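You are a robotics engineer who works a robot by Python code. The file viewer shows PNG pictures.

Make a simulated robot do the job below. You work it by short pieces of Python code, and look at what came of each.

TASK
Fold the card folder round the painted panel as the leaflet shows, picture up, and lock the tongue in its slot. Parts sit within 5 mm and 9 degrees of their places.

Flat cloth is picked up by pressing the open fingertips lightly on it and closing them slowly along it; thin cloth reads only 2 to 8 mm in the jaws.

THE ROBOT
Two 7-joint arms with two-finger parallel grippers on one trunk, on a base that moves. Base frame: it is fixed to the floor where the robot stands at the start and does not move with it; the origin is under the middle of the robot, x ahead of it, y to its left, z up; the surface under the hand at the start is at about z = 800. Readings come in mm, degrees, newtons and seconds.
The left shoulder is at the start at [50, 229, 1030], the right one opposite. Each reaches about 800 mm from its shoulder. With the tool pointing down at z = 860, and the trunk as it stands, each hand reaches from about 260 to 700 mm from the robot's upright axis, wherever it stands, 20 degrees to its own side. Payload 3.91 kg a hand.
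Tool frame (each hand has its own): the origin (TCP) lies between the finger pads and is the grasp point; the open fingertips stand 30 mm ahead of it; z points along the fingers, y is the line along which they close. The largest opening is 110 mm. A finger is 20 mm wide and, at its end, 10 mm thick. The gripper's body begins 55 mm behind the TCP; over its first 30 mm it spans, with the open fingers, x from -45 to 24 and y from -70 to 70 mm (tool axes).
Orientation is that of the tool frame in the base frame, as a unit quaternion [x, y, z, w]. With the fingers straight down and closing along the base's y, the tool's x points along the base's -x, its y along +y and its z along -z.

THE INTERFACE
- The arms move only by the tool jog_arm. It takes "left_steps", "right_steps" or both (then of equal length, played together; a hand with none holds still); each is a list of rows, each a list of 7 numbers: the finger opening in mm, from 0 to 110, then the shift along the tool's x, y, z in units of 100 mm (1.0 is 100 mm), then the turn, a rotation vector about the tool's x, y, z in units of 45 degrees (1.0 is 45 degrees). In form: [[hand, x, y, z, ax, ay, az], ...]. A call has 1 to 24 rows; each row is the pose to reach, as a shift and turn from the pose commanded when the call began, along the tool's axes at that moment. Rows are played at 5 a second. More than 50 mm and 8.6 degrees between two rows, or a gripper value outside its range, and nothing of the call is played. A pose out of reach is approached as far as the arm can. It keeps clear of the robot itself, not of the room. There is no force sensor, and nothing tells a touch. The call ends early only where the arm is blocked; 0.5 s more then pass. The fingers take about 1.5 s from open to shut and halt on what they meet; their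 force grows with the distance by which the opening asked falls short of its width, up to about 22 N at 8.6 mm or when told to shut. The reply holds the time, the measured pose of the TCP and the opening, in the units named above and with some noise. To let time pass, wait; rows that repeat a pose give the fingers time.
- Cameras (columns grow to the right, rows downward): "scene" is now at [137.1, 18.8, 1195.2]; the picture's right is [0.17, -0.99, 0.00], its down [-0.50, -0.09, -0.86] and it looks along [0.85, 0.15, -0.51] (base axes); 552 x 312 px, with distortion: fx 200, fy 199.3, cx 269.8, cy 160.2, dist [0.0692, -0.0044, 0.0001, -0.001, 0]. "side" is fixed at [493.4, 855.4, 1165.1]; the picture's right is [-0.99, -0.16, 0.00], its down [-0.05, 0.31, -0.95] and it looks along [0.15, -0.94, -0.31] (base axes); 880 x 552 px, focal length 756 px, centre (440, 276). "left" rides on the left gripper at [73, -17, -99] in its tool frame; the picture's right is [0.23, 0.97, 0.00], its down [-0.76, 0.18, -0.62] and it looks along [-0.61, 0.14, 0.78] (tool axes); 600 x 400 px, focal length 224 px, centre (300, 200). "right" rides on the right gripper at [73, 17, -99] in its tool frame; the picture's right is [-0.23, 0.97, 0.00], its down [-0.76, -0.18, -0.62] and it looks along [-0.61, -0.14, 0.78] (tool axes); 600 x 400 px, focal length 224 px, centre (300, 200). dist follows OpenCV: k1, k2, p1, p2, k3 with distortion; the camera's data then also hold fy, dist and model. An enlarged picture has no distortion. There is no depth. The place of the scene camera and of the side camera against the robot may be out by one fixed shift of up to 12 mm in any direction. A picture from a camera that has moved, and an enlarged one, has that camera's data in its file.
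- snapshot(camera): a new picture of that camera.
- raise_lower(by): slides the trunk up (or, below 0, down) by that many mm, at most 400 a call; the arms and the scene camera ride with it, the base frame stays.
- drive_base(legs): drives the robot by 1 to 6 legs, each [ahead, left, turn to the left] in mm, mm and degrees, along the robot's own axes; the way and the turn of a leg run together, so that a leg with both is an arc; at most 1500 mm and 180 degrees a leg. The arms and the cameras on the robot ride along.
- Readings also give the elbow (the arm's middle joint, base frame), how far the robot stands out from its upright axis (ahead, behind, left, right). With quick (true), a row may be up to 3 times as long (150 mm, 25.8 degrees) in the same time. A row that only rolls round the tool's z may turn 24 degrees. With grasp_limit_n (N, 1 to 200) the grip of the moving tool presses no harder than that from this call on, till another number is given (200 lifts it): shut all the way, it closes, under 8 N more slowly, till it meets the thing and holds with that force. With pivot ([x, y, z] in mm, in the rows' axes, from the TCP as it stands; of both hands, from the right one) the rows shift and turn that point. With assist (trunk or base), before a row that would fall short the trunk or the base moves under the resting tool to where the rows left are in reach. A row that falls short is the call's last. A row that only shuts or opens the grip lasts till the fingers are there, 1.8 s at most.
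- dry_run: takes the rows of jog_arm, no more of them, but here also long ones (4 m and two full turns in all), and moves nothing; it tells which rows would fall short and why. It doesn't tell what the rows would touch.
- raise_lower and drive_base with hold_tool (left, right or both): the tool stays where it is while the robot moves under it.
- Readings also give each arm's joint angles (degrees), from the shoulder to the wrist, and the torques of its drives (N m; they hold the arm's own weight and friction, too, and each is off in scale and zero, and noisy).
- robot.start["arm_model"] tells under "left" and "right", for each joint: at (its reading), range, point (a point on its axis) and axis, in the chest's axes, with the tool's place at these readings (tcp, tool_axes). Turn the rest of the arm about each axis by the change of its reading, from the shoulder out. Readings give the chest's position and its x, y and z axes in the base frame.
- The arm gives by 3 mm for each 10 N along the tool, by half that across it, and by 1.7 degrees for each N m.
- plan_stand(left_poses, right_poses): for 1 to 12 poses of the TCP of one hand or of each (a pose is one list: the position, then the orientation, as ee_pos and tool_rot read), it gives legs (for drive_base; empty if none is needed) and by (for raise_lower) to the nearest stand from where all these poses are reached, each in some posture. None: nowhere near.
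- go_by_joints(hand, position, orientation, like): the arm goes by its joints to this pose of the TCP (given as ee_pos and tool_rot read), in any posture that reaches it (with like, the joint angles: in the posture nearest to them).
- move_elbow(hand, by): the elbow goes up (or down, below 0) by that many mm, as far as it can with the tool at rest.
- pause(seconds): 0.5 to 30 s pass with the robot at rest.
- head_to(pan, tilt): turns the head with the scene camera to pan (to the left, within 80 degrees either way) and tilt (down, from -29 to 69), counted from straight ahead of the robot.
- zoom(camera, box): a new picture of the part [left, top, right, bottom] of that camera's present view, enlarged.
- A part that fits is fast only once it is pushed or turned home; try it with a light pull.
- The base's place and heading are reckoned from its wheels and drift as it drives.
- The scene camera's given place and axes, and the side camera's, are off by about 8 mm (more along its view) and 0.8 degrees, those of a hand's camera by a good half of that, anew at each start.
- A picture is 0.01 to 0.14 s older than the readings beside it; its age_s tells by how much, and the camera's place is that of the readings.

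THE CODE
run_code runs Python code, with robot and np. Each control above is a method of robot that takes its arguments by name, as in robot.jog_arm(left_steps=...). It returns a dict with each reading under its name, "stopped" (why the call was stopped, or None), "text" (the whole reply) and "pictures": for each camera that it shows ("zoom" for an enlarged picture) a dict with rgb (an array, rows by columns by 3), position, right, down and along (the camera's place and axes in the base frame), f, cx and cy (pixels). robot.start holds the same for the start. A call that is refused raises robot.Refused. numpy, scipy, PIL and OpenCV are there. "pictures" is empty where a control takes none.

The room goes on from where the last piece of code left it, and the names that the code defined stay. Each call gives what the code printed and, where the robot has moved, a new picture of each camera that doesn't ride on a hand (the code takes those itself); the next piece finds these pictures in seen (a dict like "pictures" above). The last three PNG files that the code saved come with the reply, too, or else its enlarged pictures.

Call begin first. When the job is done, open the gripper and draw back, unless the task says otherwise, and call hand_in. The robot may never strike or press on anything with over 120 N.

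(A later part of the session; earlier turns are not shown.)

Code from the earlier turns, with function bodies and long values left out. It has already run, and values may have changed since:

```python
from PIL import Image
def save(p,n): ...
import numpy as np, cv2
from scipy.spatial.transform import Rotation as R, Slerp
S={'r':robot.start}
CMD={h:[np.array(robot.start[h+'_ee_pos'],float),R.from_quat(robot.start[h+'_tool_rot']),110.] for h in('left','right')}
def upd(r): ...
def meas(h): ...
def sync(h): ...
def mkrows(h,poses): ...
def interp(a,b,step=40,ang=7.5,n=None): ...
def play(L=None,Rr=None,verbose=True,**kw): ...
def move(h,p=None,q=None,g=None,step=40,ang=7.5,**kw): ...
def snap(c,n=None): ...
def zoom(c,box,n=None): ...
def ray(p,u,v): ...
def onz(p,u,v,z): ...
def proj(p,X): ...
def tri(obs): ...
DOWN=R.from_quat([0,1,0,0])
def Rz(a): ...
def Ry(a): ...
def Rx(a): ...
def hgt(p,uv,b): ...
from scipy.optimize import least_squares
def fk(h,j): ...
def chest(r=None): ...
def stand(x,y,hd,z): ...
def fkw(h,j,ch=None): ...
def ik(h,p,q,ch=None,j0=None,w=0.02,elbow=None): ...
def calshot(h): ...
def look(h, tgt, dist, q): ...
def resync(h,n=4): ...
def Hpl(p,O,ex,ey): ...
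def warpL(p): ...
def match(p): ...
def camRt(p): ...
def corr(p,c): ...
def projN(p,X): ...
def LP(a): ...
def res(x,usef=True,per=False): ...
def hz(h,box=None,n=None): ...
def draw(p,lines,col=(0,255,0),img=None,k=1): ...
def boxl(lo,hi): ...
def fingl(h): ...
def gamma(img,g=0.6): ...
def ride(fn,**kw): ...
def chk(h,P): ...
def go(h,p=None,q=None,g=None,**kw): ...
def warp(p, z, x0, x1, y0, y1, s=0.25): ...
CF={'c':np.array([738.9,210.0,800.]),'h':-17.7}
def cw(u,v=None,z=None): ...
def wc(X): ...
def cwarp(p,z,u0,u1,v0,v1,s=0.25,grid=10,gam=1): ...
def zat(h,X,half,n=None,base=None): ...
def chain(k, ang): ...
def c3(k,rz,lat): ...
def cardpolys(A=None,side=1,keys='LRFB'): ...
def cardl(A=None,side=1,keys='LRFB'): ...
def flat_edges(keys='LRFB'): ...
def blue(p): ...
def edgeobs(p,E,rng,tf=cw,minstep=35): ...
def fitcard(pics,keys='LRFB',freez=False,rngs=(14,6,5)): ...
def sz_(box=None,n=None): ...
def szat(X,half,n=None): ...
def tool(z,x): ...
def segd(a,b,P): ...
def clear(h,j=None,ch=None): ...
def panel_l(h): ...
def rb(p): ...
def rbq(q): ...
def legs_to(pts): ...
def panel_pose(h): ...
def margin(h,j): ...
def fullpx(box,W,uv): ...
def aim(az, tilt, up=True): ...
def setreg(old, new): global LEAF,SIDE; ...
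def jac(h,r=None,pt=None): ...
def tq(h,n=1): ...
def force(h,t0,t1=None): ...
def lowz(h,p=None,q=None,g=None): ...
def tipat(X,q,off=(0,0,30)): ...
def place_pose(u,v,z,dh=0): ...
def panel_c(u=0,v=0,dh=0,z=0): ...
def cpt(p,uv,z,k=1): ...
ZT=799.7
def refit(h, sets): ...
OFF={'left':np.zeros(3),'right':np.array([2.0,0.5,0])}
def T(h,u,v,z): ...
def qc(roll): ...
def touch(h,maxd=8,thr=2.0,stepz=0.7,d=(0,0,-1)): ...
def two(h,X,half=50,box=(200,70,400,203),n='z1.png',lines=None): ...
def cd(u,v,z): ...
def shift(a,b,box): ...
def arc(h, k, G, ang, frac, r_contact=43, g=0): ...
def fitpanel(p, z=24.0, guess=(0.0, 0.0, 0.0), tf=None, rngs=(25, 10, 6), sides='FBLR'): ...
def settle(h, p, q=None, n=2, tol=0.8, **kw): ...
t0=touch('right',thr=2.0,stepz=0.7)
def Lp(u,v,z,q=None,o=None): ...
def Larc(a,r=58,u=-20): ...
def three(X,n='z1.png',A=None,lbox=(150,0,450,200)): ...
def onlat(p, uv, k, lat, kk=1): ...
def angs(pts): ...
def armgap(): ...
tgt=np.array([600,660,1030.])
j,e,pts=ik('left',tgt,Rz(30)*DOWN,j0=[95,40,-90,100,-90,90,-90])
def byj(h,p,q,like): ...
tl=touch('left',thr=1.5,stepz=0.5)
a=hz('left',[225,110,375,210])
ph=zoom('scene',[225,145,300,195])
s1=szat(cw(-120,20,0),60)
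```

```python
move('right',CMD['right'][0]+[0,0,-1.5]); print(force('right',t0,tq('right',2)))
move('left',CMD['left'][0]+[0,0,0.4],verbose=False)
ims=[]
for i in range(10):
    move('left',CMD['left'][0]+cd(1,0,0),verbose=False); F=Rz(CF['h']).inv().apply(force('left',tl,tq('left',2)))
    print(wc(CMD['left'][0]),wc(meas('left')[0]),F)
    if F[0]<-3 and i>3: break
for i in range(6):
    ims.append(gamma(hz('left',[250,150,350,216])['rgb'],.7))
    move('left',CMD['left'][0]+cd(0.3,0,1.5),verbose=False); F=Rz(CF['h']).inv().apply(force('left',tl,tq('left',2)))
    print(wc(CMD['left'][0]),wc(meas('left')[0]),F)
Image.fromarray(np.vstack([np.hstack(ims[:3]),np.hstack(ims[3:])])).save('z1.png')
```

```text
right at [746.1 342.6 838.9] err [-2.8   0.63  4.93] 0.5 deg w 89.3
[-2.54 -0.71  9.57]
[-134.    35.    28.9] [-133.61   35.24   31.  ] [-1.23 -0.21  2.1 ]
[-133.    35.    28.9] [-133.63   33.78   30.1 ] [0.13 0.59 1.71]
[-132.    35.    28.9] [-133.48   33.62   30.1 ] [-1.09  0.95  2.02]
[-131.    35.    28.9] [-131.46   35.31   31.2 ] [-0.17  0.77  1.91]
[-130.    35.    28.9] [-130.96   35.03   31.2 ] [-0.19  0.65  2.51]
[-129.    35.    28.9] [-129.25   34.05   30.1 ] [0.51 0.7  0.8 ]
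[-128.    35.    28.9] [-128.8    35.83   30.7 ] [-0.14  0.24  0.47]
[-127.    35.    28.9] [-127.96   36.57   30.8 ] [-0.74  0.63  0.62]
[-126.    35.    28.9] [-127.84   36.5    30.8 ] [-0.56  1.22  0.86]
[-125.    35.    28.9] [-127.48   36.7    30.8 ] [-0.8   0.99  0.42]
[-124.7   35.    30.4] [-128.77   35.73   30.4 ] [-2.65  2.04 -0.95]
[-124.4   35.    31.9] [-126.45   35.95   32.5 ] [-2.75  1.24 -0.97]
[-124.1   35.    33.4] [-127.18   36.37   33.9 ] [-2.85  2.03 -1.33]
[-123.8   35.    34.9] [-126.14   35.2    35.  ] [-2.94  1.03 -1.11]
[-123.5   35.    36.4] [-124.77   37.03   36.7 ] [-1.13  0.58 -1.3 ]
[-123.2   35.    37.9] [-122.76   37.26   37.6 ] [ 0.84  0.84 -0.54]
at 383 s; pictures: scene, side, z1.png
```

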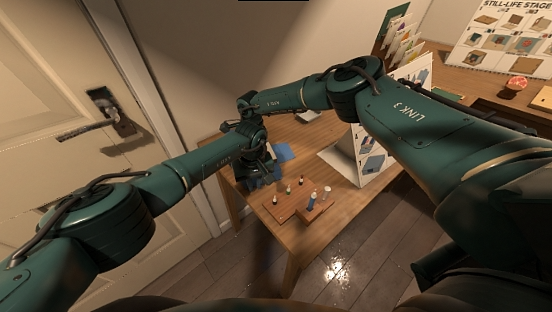

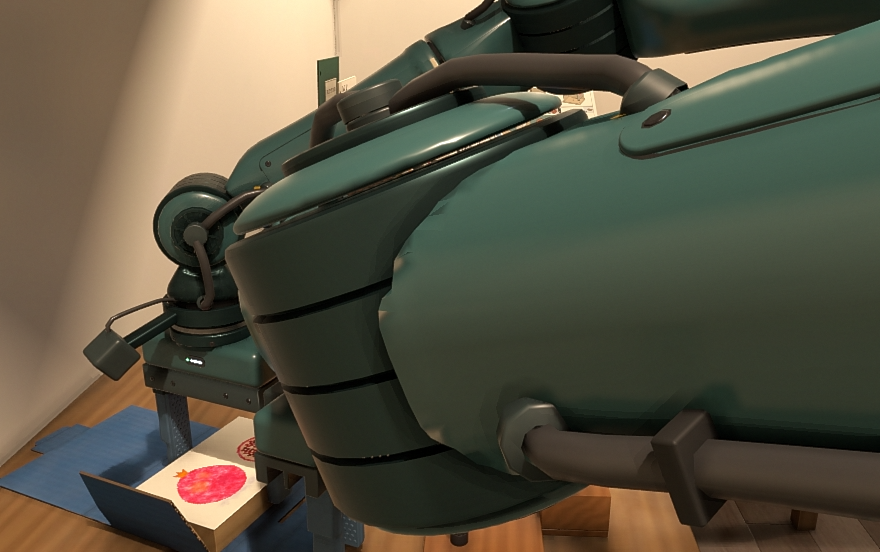

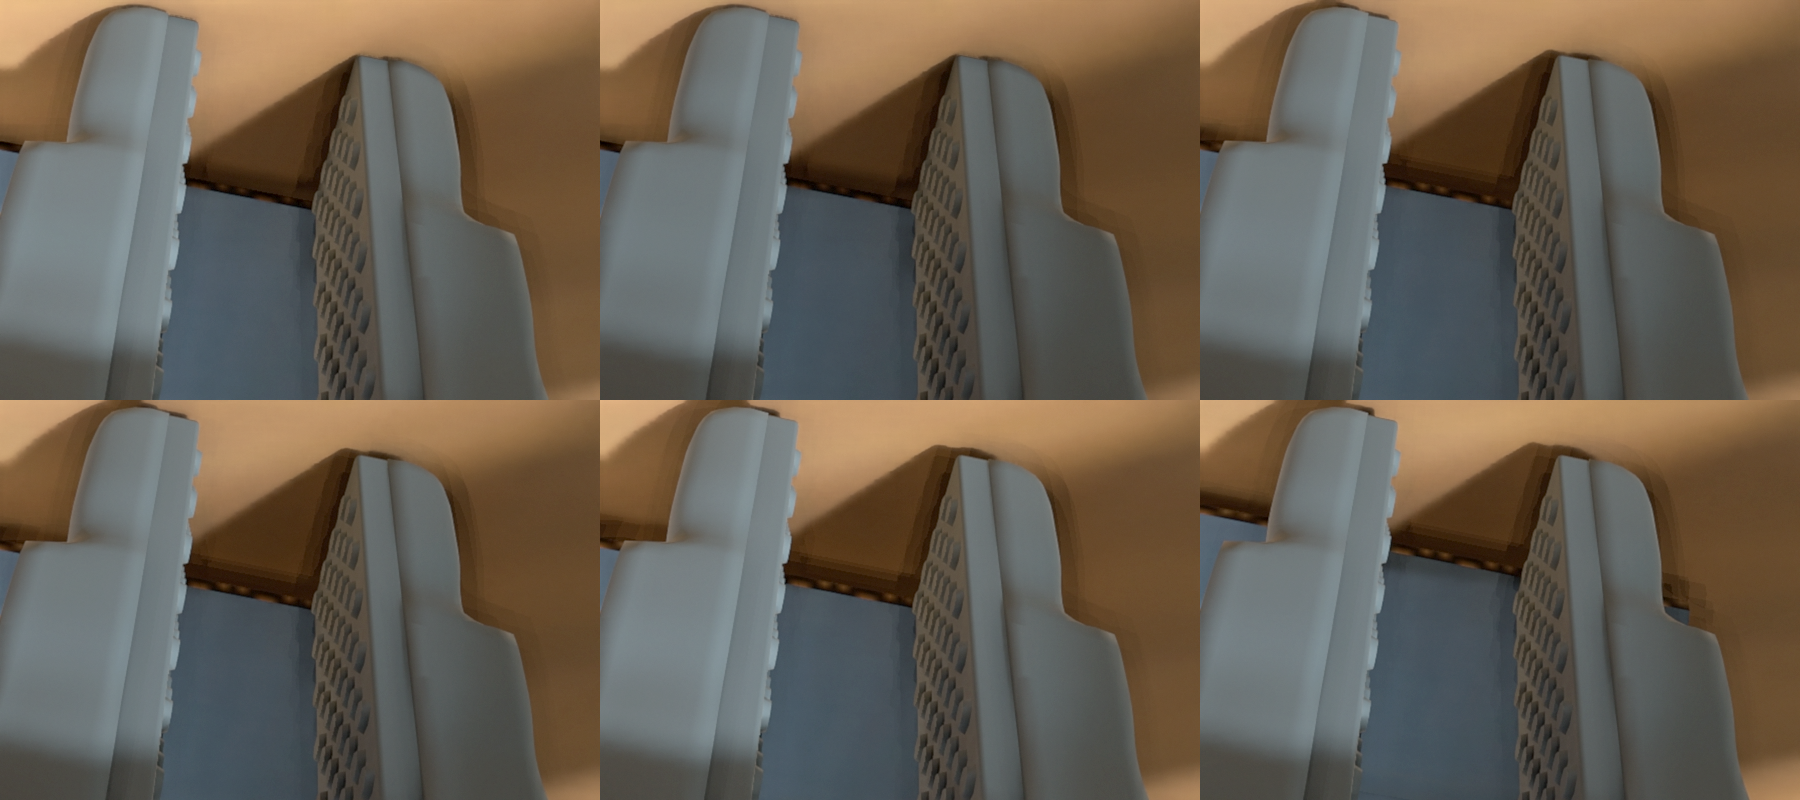

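```python
move('left',T('left',-134,35,38),verbose=False); move('left',T('left',-133,35,31),verbose=False); 
tl=touch('left',thr=1.5,stepz=0.6); zc_=wc(CMD['left'][0])[2]
move('left',T('left',-122,35,zc_),step=3,verbose=False); print(wc(meas('left')[0]),Rz(CF['h']).inv().apply(force('left',tl,tq('left',2))))
ims=[gamma(hz('left',[250,150,350,216])['rgb'],.7)]
P=[]
for a_,ov in((4,7.5),(9,7.5),(14,7),(19,6.5),(24,6),(29,5)):
    P.append((T('left',-51.15-69.2*np.cos(np.radians(a_))-9.3+ov,35,30+69.2*np.sin(np.radians(a_))),qc(0),16))
play(P,None); print(wc(meas('left')[0]),Rz(CF['h']).inv().apply(force('left',tl,tq('left',2))))
ims.append(gamma(hz('left',[250,150,350,216])['rgb'],.7)); ph=zoom('scene',[225,145,300,195]); ims.append(cv2.resize(ph['rgb'],(700,400)))
Image.fromarray(np.hstack(ims)).save('z1.png')
```

```text
cmd z 0.4 meas z -0.3 F [ 0.19 -0.09  0.78]
  cmd z -0.2 meas z -0.3 F [-1.26  1.6   4.07]
[-126.29   35.37   30.2 ] [-4.24 -0.09  2.76]
left at [640.7 410.  863.5] err [-1.46  4.57  0.25] 0.1 deg w 16.1
[-118.58   39.02   63.8 ] [-0.33 -0.42 -0.5 ]
at 390 s; pictures: scene, side, z1.png
```

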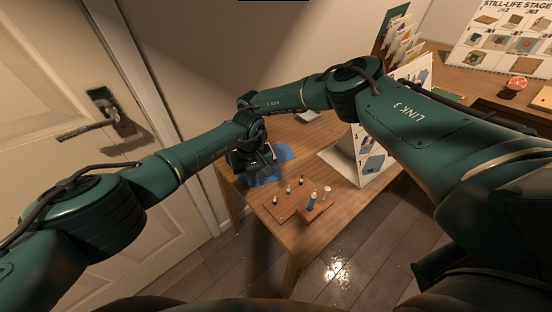

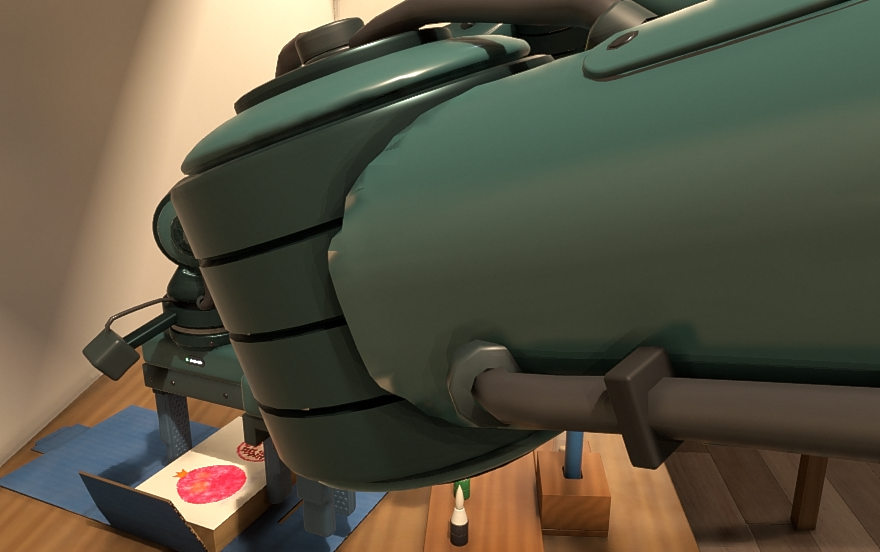

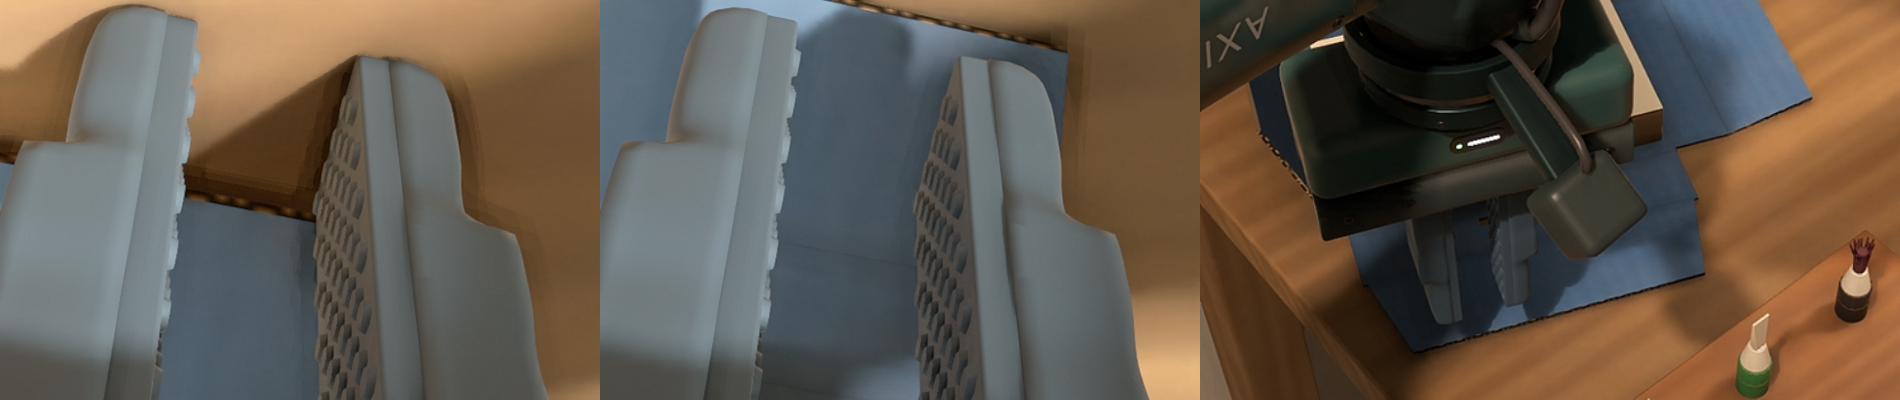

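```python
go('left',T('left',-136,130,130),qc(0))
go('left',T('left',-120,220,170),qc(30))
move('right',CMD['right'][0]+[0,0,4]); move('right',g=104)
go('right',CMD['right'][0]+[0,0,60],step=20)
p=szat(cw(20,0,0),250); fitcard([p],keys='RFB',rngs=(8,5)); xs=fitpanel(p,sides='FBR')
go('right',T('right',0,-100,80),qc(-90),g=30); print(clear('right'))
go('right',T('right',0,-100,37),step=12); print(clear('right'))
t0=touch('right',thr=4,stepz=0.8); print(wc(meas('right')[0]-OFF['right']))
a,b=two('right',cw(0,-90,5),70,(150,50,450,250))
```

```text
left at [645.8 506.1 931.5] err [-2.    3.74  1.8 ] 0.4 deg w 16.1
   elbow [586.2, 801.4, 1132.6] j [75.7, 2.8, -87.1, 75.4, -104.5, 88.2, -113.0]
left at [683.2 589.8 969.8] err [-3.68  4.81  0.1 ] 0.5 deg w 16.1
   elbow [594.8, 876.4, 1141.7] j [77.2, 16.7, -81.3, 84.6, -103.0, 93.2, -88.7]
right at [747.  341.9 837.8] err [-1.9  -0.07 -0.17] 0.3 deg w 89.3
right at [746.7 342.  837.6] err [-2.2   0.03 -0.37] 0.2 deg w 104.1
right at [747.3 341.2 896.9] err [-1.6  -0.77 -1.07] 0.3 deg w 104.1
   elbow [482.3, 258.7, 1203.7] j [91.0, 22.1, -120.0, 57.7, -72.3, 65.6, -53.3]
card [746.14 340.86 799.7 ] -15.43 n 124 med 0.3423266148439155
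panel [-0.95 -0.74  0.37] 67 0.5003475063602234
right at [721.1 245.3 879.1] err [-0.93  0.34 -0.6 ] 0.4 deg w 32.3
   elbow [448.3, 210.9, 1196.0] j [89.0, 33.1, -119.9, 58.2, -73.4, 63.8, -63.0]
{'upper': 149, 'fore': 63, 'wrist': 118, 'body': 119, 'cam': 224, 'camz': 953, 'elbow': array([ 450.,  208., 1194.])}
right at [720.6 244.6 836.6] err [-1.43 -0.36 -0.1 ] 0.4 deg w 30.3
   elbow [457.7, 222.1, 1170.3] j [82.6, 29.8, -119.9, 51.4, -72.8, 59.8, -65.7]
{'upper': 137, 'fore': 57, 'wrist': 122, 'body': 116, 'cam': 233, 'camz': 911, 'elbow': array([ 457.,  223., 1171.])}
  cmd z 6.2 meas z 7.0 F [-0.09 -0.06  0.23]
  cmd z 5.4 meas z 6.2 F [-0.33 -0.13  0.02]
  cmd z 4.6 meas z 3.4 F [-0.43 -0.38  0.48]
  cmd z 3.8 meas z 3.5 F [-0.11 -0.28  0.73]
  cmd z 3.0 meas z 3.2 F [-0.38 -0.31  1.25]
  cmd z 2.2 meas z 3.0 F [-0.07 -0.04  0.94]
  cmd z 1.4 meas z 2.7 F [-0.6  -0.07  2.62]
  cmd z 0.6 meas z 2.7 F [-1.24 -0.24  2.61]
  cmd z -0.2 meas z 1.9 F [-2.06  0.84  4.92]
[ -1.21 -99.88  31.9 ]
at 407 s; pictures: scene, side, z1.png
```

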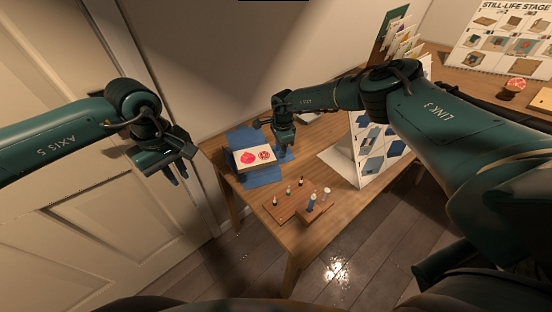

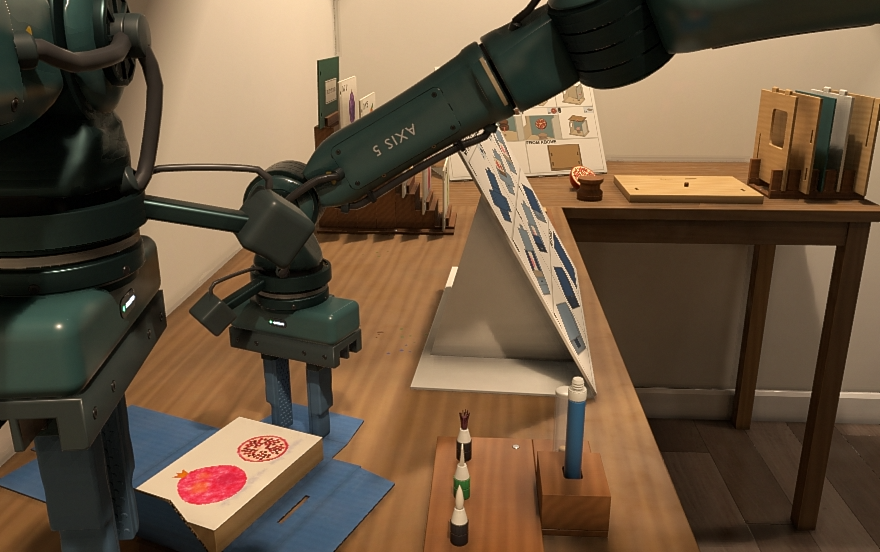

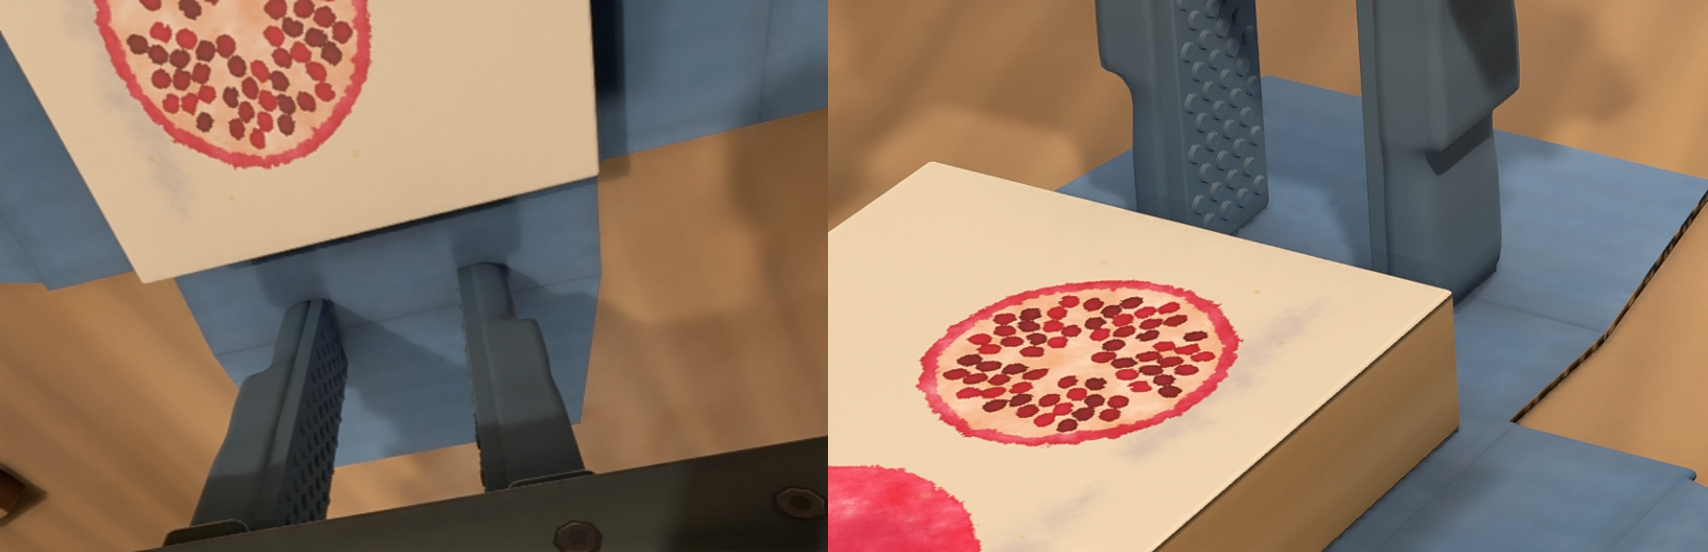

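```python
def cq(z,x): return Rz(CF['h'])*tool(z,x)
e=np.array([0,np.cos(np.radians(72)),np.sin(np.radians(72))]); U=np.array([1.,0,0])
zt=-e*np.cos(np.radians(30))+U*np.sin(np.radians(30)); qL=cq(zt,-U)
edge=np.array([0,99.4,68.7]); tip=edge-e*20+U*3
go('left',tipat(T('left',*(tip-zt*70)),qL),qL,g=30); upd(robot.pause(seconds=0.5))
a=hz('left',[150,0,450,200])
go('left',tipat(T('left',*(tip-zt*35)),qL),qL); upd(robot.pause(seconds=0.5))
b=hz('left',[150,30,450,230]); print(armgap())
Image.fromarray(np.hstack([draw(x,cardl({'L':[67,5]},0,keys='L')+fingl('left'),k=1.5) for x in(a,b)])).save('z1.png')
```

```text
left at [727.6 472.7 930.9] err [-5.15  3.68 -0.84] 0.3 deg w 30.2
   elbow [584.0, 841.5, 1119.5] j [71.7, 9.5, -89.0, 80.1, -131.6, 58.6, -101.6]
left at [744.8 459.5 904.3] err [-2.33  4.17  1.38] 0.3 deg w 30.2
   elbow [576.5, 815.1, 1106.9] j [69.7, 5.4, -89.9, 70.6, -131.3, 53.7, -105.1]
242
at 410 s; pictures: scene, side, z1.png
```

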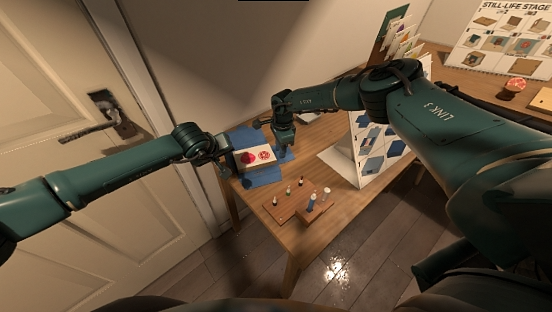

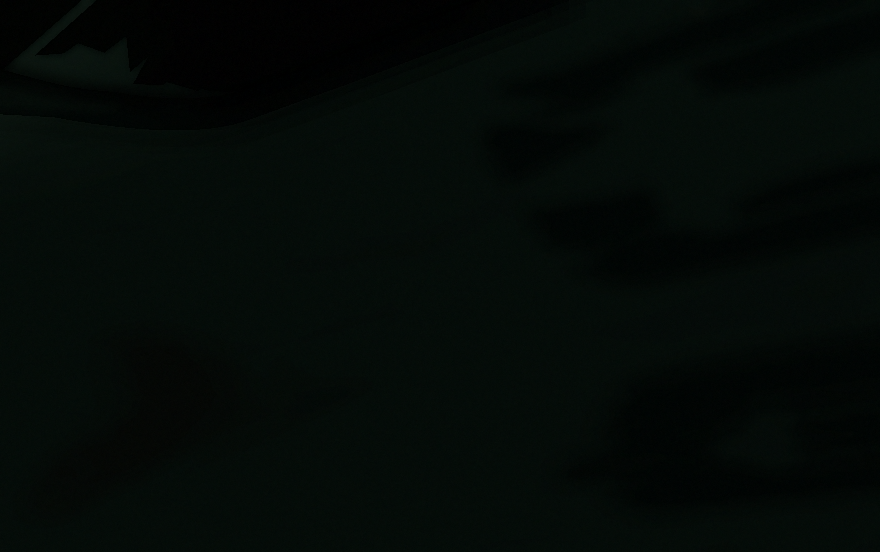

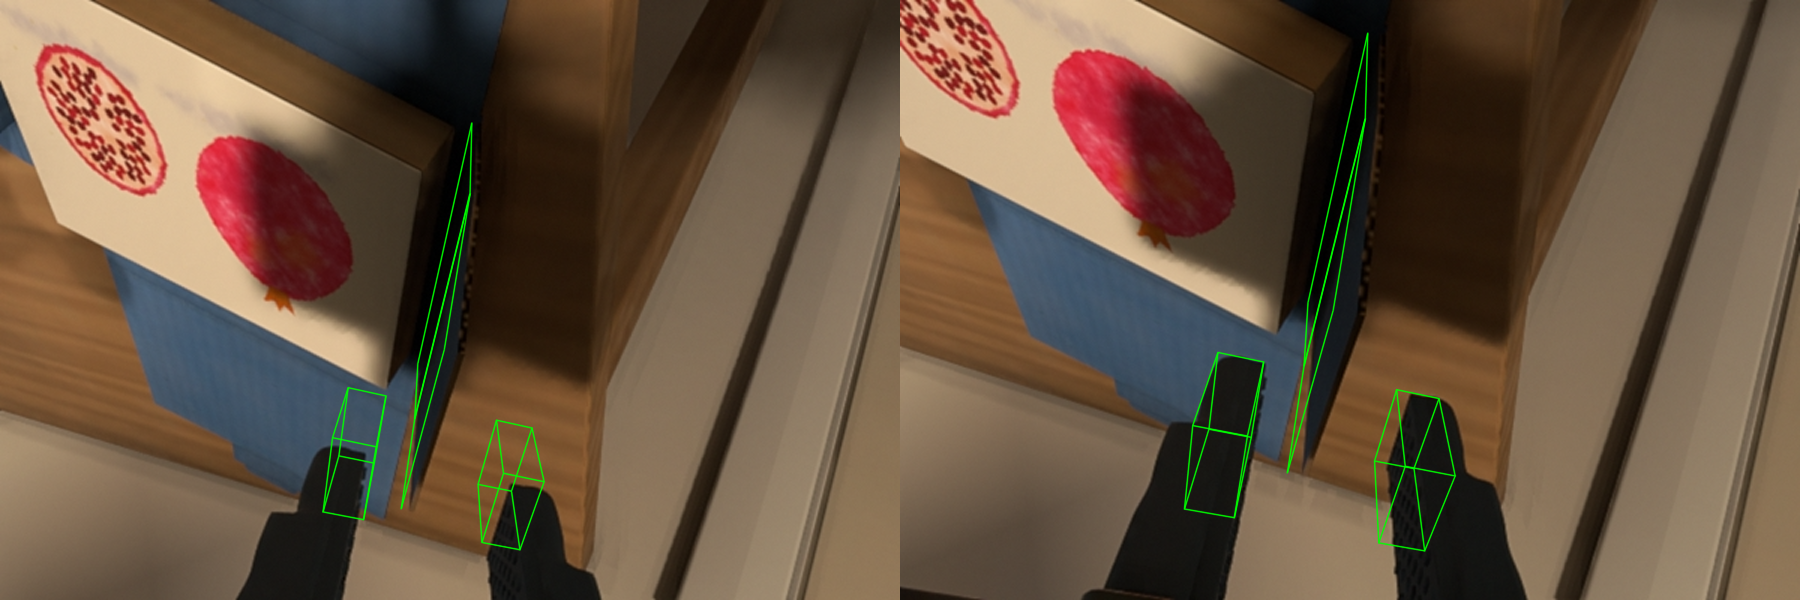

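```python
CMD['left'][0]=CMD['left'][0]+[-2.8,4,0.5]
go('left',tipat(T('left',*(tip+[0,1,0])),qL),qL,step=10)
move('left',g=0,grasp_limit_n=200); upd(robot.pause(seconds=0.5)); print(S['r']['left_gripper_width'])
GL=(CMD['left'][0].copy(),CMD['left'][1])
def tiltpose(phi,frac=0.3):
    ax=cd(1,0,0); hp=T('left',0,-75,1); cr=T('left',0,75,1)
    cr2=hp+R.from_rotvec(ax*np.radians(phi)).apply(cr-hp); Rr=R.from_rotvec(ax*np.radians(phi*frac))
    return (cr2+Rr.apply(GL[0]-cr),Rr*GL[1],0)
print(chk('left',[tiltpose(a_) for a_ in(10,20,30,36)]))
play([tiltpose(a_) for a_ in np.arange(1.5,15.1,1.5)],None)
b=hz('right',[150,0,450,200]); ph=zoom('scene',[190,100,320,190]); a=hz('left',[100,0,460,240])
Image.fromarray(np.hstack([a['rgb'],b['rgb'],cv2.resize(ph['rgb'],(700,400))])).save('z1.png')
```

```text
left at [762.3 441.4 873.7] err [ 0.53 -1.21 -0.39] 0.3 deg w 30.2
   elbow [568.0, 785.7, 1100.0] j [67.6, -0.8, -90.6, 57.5, -129.4, 48.1, -110.6]
left at [762.7 441.6 874.1] err [ 0.93 -1.01  0.01] 0.4 deg w 1.3
1.2
every row is in reach
left at [759.5 432.2 915.7] err [0.64 0.15 0.88] 0.5 deg w 1.0
at 415 s; pictures: scene, side, z1.png
```

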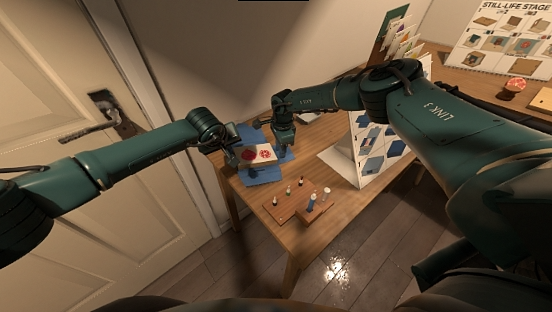

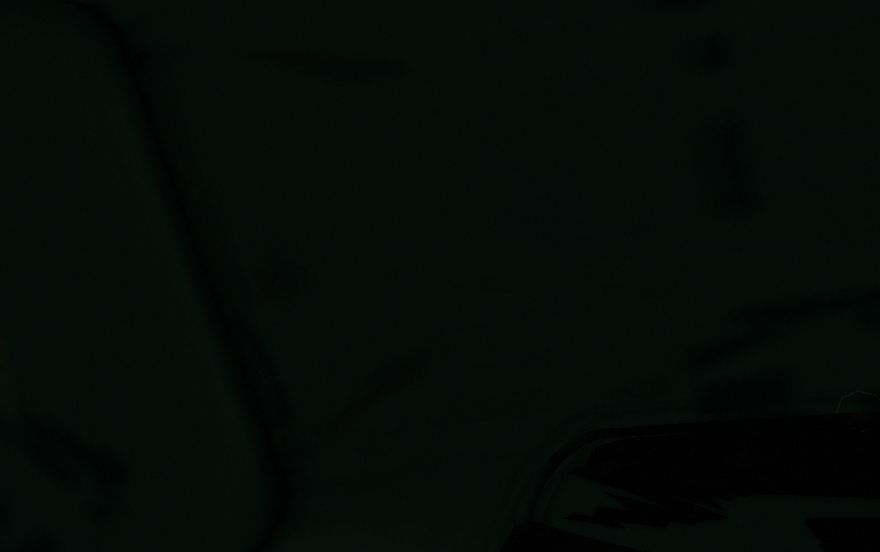

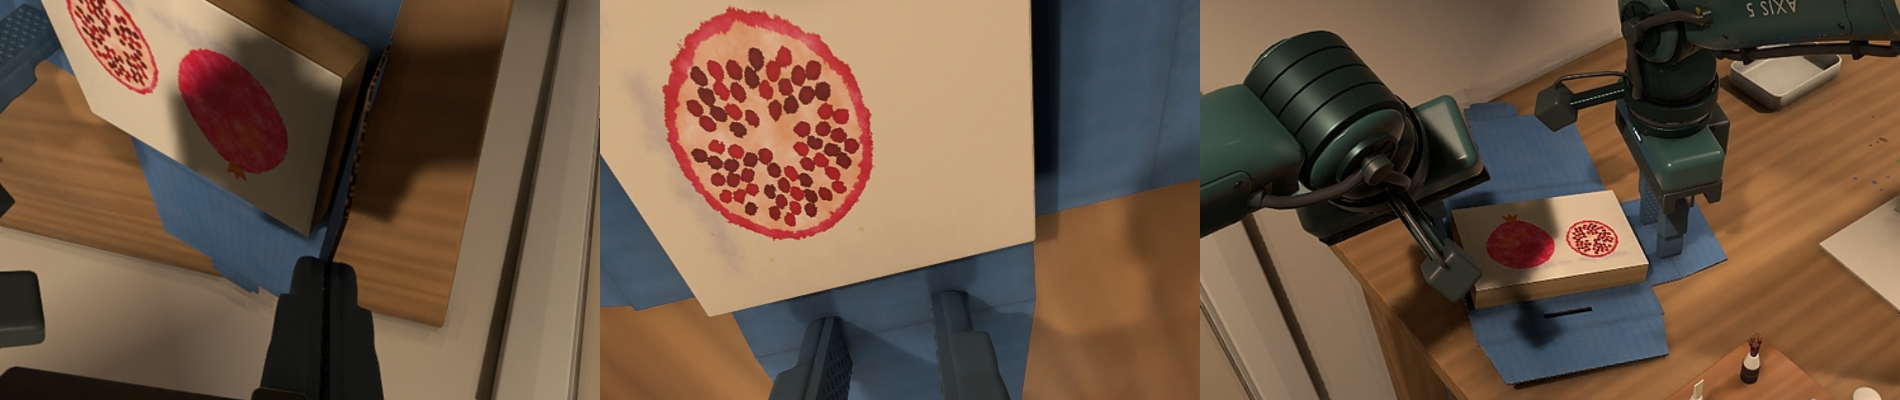

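```python
play([tiltpose(a_) for a_ in np.arange(16.5,27.1,1.5)],None); print(armgap())
ph1=zoom('scene',[190,90,320,180])
play([tiltpose(a_) for a_ in np.arange(28,36.1,1)],None); print(armgap()); upd(robot.pause(seconds=0.5))
b=hz('right',[150,0,450,200]); ph=zoom('scene',[190,90,320,180])
Image.fromarray(np.hstack([cv2.resize(ph1['rgb'],(700,400)),b['rgb'],cv2.resize(ph['rgb'],(700,400))])).save('z1.png')
```

```text
left at [752.9 417.1 945.6] err [-1.7   0.48  0.31] 0.4 deg w 1.1
191
left at [749.3 402.4 965.6] err [-1.06  1.13 -0.46] 0.3 deg w 1.1
174
at 419 s; pictures: scene, side, z1.png
```

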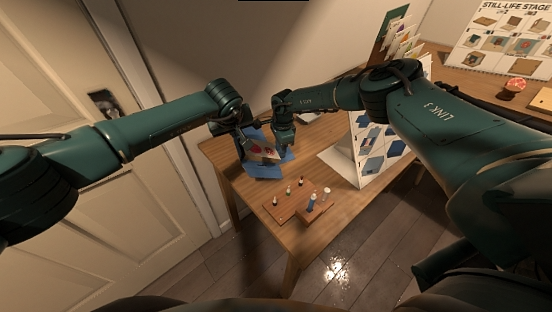

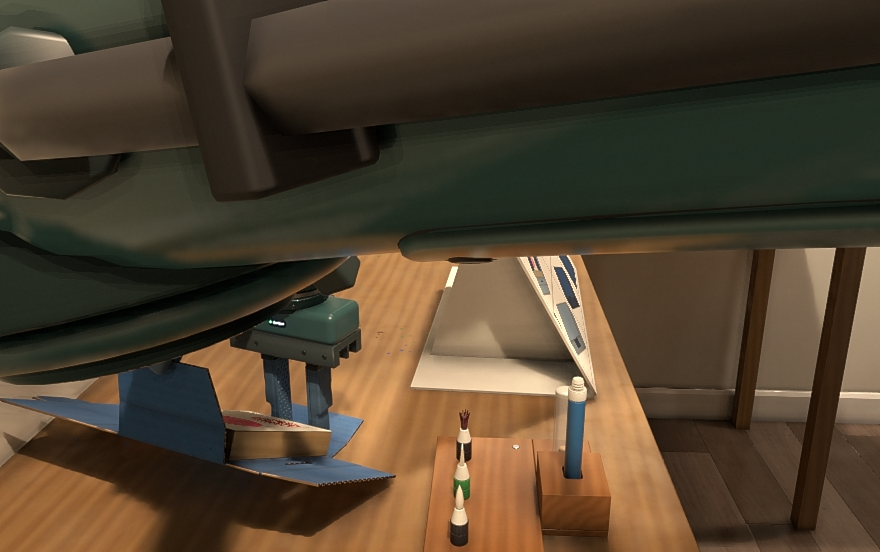

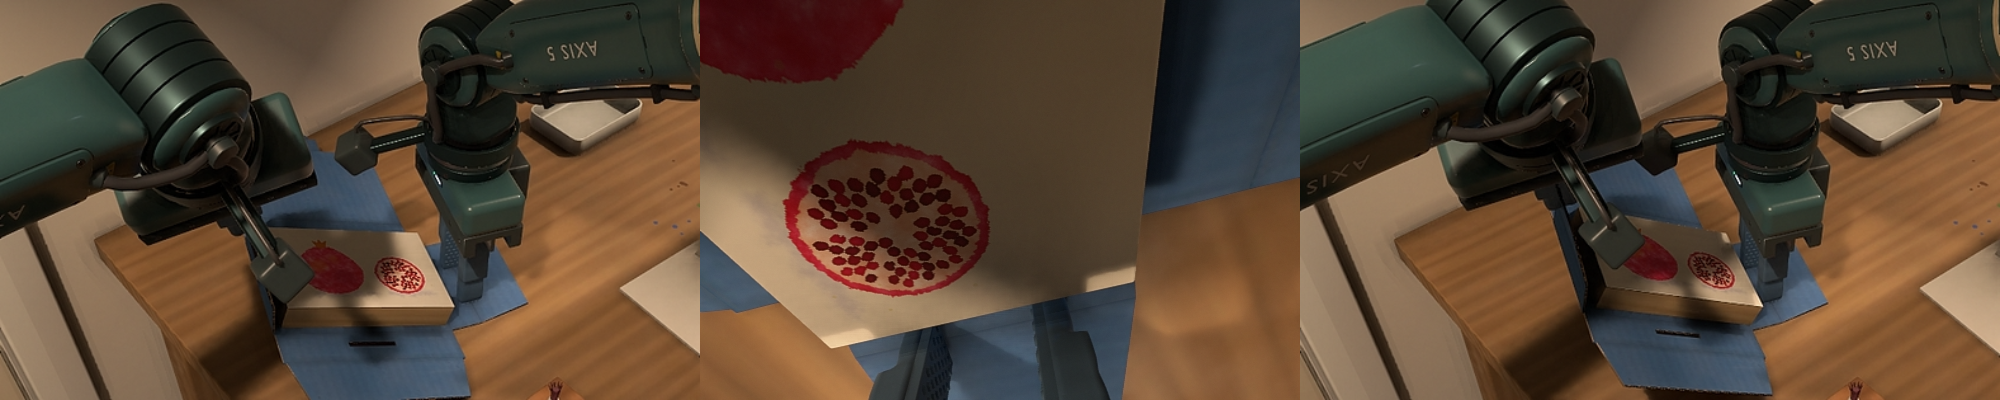

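```python
play([tiltpose(a_) for a_ in np.arange(34,19.9,-2)],None)
go('right',CMD['right'][0]+cd(0,-8,70),step=12); print(clear('right'))
play([tiltpose(a_) for a_ in np.arange(18,-0.1,-1.5)],None)
move('left',g=30)
go('left',CMD['left'][0]-qL.apply([0,0,60]),step=12)
go('left',rb([400,330,1000]),rbq(Rz(30)*Ry(-20)*DOWN))
p=szat(cw(20,0,0),250); fitcard([p],keys='FB',rngs=(14,8,5)); xs=fitpanel(p,guess=(0,-4,0),sides='FBR')
s1=szat(cw(0,-110,10),70)
Image.fromarray(np.hstack([draw(p,cardl({'L':[67,5],'R':[19,0]})+panel_c(*xs)),draw(s1,cardl({'L':[67,5],'R':[19,0]}))])).save('z1.png')
```

```text
left at [757.1 426.6 926.9] err [-0.18  0.25 -0.94] 0.2 deg w 1.0
right at [719.  237.1 901.5] err [-0.91 -0.15  2.  ] 0.4 deg w 30.2
   elbow [444.1, 201.0, 1208.9] j [90.9, 34.8, -119.3, 59.8, -73.9, 65.6, -63.1]
{'upper': 161, 'fore': 69, 'wrist': 113, 'body': 112, 'cam': 212, 'camz': 976, 'elbow': array([ 444.,  203., 1208.])}
left at [763.1 442.5 874.7] err [ 1.33 -0.11  0.61] 0.6 deg w 1.0
left at [763.  441.6 873.7] err [ 1.23 -1.01 -0.39] 0.2 deg w 29.9
left at [736.4 464.4 922.9] err [-0.72 -1.67 -0.61] 0.2 deg w 29.9
   elbow [583.7, 827.3, 1114.6] j [71.8, 7.6, -89.5, 75.9, -130.5, 56.7, -103.1]
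left at [651.6 896.1 998.6] err [-0.93 -1.   -1.4 ] 0.2 deg w 29.9
   elbow [438.5, 1132.9, 1195.4] j [76.3, 75.3, -83.6, 128.2, -117.0, 84.3, -95.5]
card [749.68 344.25 799.7 ] -15.54 n 35 med 0.14586791843830893
panel [-0.99  4.01  0.11] 52 0.7209604610111204
at 431 s; pictures: scene, side, z1.png
```

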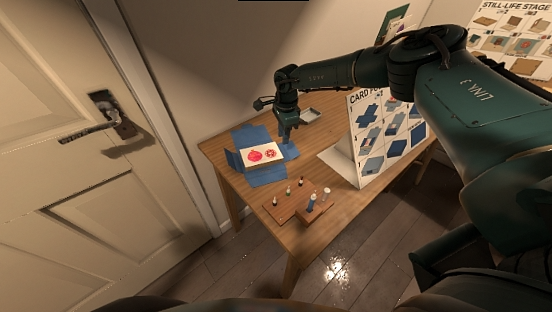

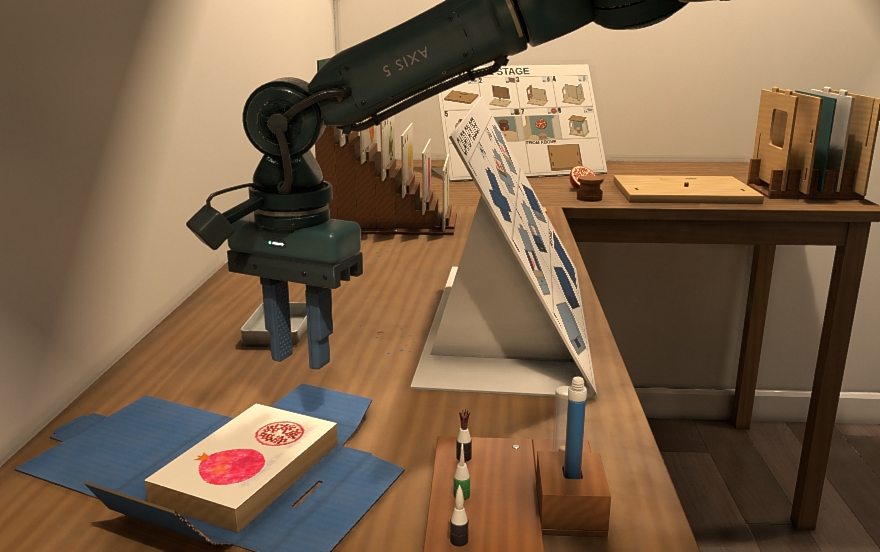

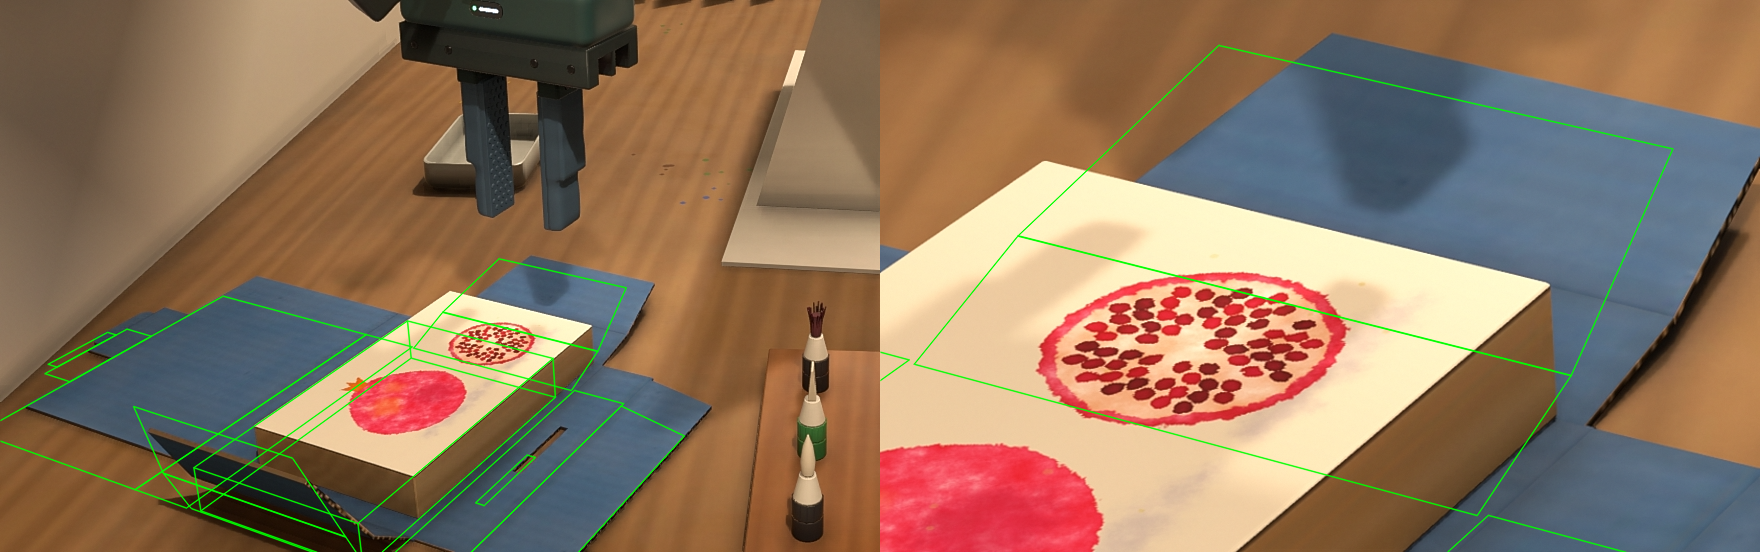

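```python
def cardfrom(p,prs,k=1):
    X=np.array([a for a,b in prs],float); U=(np.array([b for a,b in prs],float)+.5)/k
    s=least_squares(lambda x:(projN(p,Rz(x[2]).apply(X)+[x[0],x[1],ZT])-U).ravel(),[*CF['c'][:2],CF['h']])
    CF['c']=np.array([s.x[0],s.x[1],ZT]); CF['h']=s.x[2]; print('card',CF,s.fun)
cardfrom(p,[((187.3,75.3,2),(28,406)),((187.3,-75.3,2),(258,277)),((-120.3,-63.5,2),(711,409))])
fitcard([p],keys='FB',rngs=(8,5)); xs=fitpanel(p,guess=(0,-4,0),sides='FBR')
print(onlat(s1,(1331-880,33),'R',42),onlat(s1,(1676-880,317),'R',-49.7))
print(onlat(p,(149,428),'L',-42),onlat(p,(312,483),'L',42))
Image.fromarray(np.hstack([draw(p,cardl({'L':[50,0],'R':[15,0]})+panel_c(*xs)),draw(s1,cardl({'L':[67,5],'R':[15,0]}))])).save('z1.png')
```

```text
card {'c': array([741.65, 319.93, 799.7 ]), 'h': np.float64(-15.59214792035989)} [-0.04 -0.04  0.14  0.26 -0.07 -0.11]
card [742.74 319.24 799.7 ] -15.42 n 129 med 0.22895673475787837
panel [-0.96 -6.03  0.01] 75 0.5048097926933962
[147.29  13.74] [103.77   4.84]
[119.2   55.67] [116.83  52.76]
at 431 s; pictures: z1.png
```

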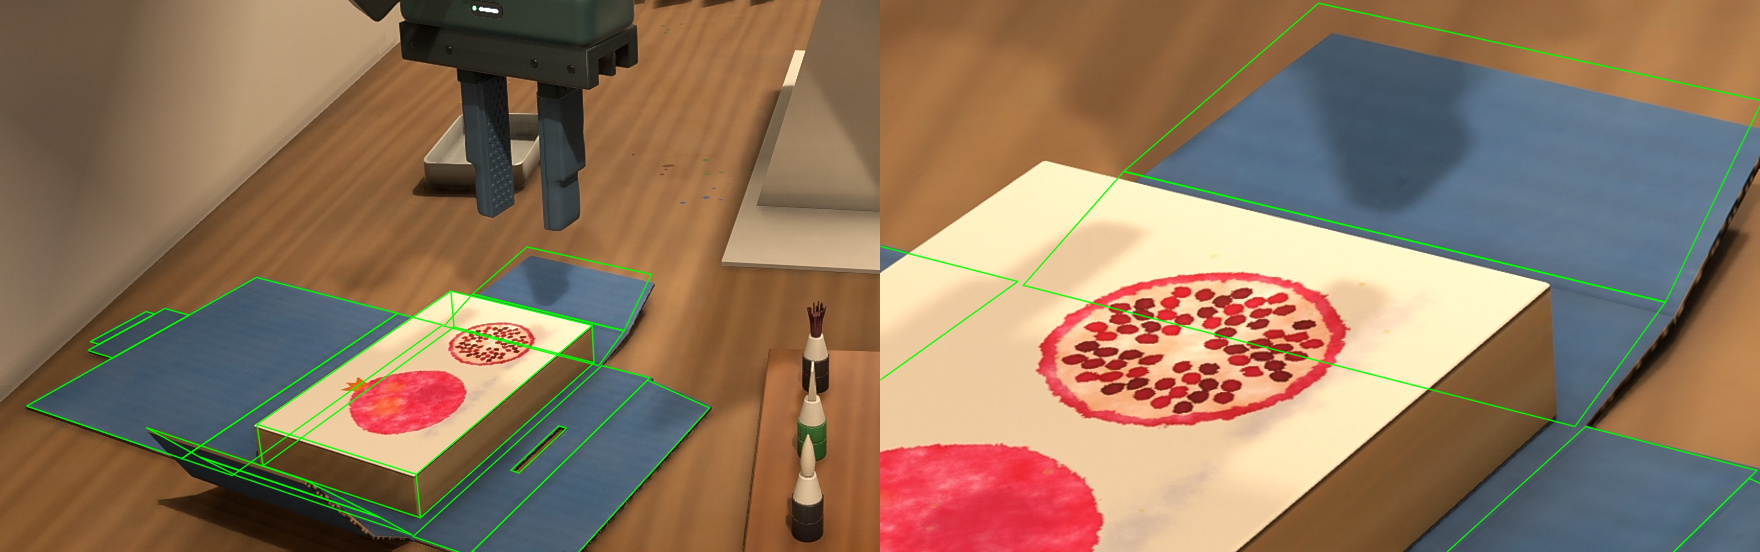

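```python
go('right',T('right',0,-92,60),qc(-90),g=108); print(clear('right'))
go('right',T('right',0,-92,34),step=8); print(clear('right'))
t0=touch('right',thr=1.2,stepz=0.6)
dv=np.array([0.04,1,0])
move('right',CMD['right'][0]+cd(0,10,0),step=2.5); move('right',CMD['right'][0]+dv*20,step=4)
CF['c']=CF['c']+dv*20+cd(0,1.5,0); p=szat(cw(20,0,0),250); fitcard([p],keys='FB',rngs=(14,8,5)); xs=fitpanel(p,guess=xs,sides='FBR')
a=hz('right',[120,0,480,240])
Image.fromarray(np.hstack([draw(p,cardl({'L':[50,0],'R':[10,0]})+panel_c(*xs)),cv2.resize(a['rgb'],(828,552))])).save('z1.png')
```

```text
right at [719.3 230.6 861.3] err [-1.47 -0.45  1.6 ] 0.2 deg w 85.4
   elbow [452.0, 212.9, 1179.4] j [84.9, 32.1, -118.5, 52.9, -73.5, 62.7, -66.7]
{'upper': 144, 'fore': 53, 'wrist': 111, 'body': 108, 'cam': 222, 'camz': 936, 'elbow': array([ 452.,  214., 1183.])}
right at [719.6 231.6 833.8] err [-1.17  0.55  0.1 ] 0.0 deg w 108.3
   elbow [453.3, 220.2, 1164.6] j [81.2, 30.3, -118.0, 48.9, -73.3, 60.9, -68.2]
{'upper': 135, 'fore': 49, 'wrist': 115, 'body': 105, 'cam': 223, 'camz': 909, 'elbow': array([ 455.,  222., 1165.])}
  cmd z 3.4 meas z 2.9 F [-0.21 -0.52 -0.03]
  cmd z 2.8 meas z 3.0 F [-0.38  0.05  0.25]
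  cmd z 2.2 meas z 2.6 F [-0.21 -0.12  0.57]
  cmd z 1.6 meas z 2.6 F [-0.13 -0.15  0.21]
  cmd z 1.0 meas z 0.8 F [-0.26 -0.35  0.55]
  cmd z 0.4 meas z 0.3 F [-0.42 -0.48  1.58]
right at [721.8 241.  829.9] err [-1.63  0.31 -0.2 ] 0.0 deg w 108.1
right at [722.4 259.5 830.5] err [-1.83 -1.19  0.4 ] 0.0 deg w 108.1
card [745.82 339.31 799.7 ] -15.14 n 114 med 0.2510908241512277
panel [-0.71 -5.91 -0.16] 75 0.4897594111834444
at 443 s; pictures: scene, side, z1.png
```

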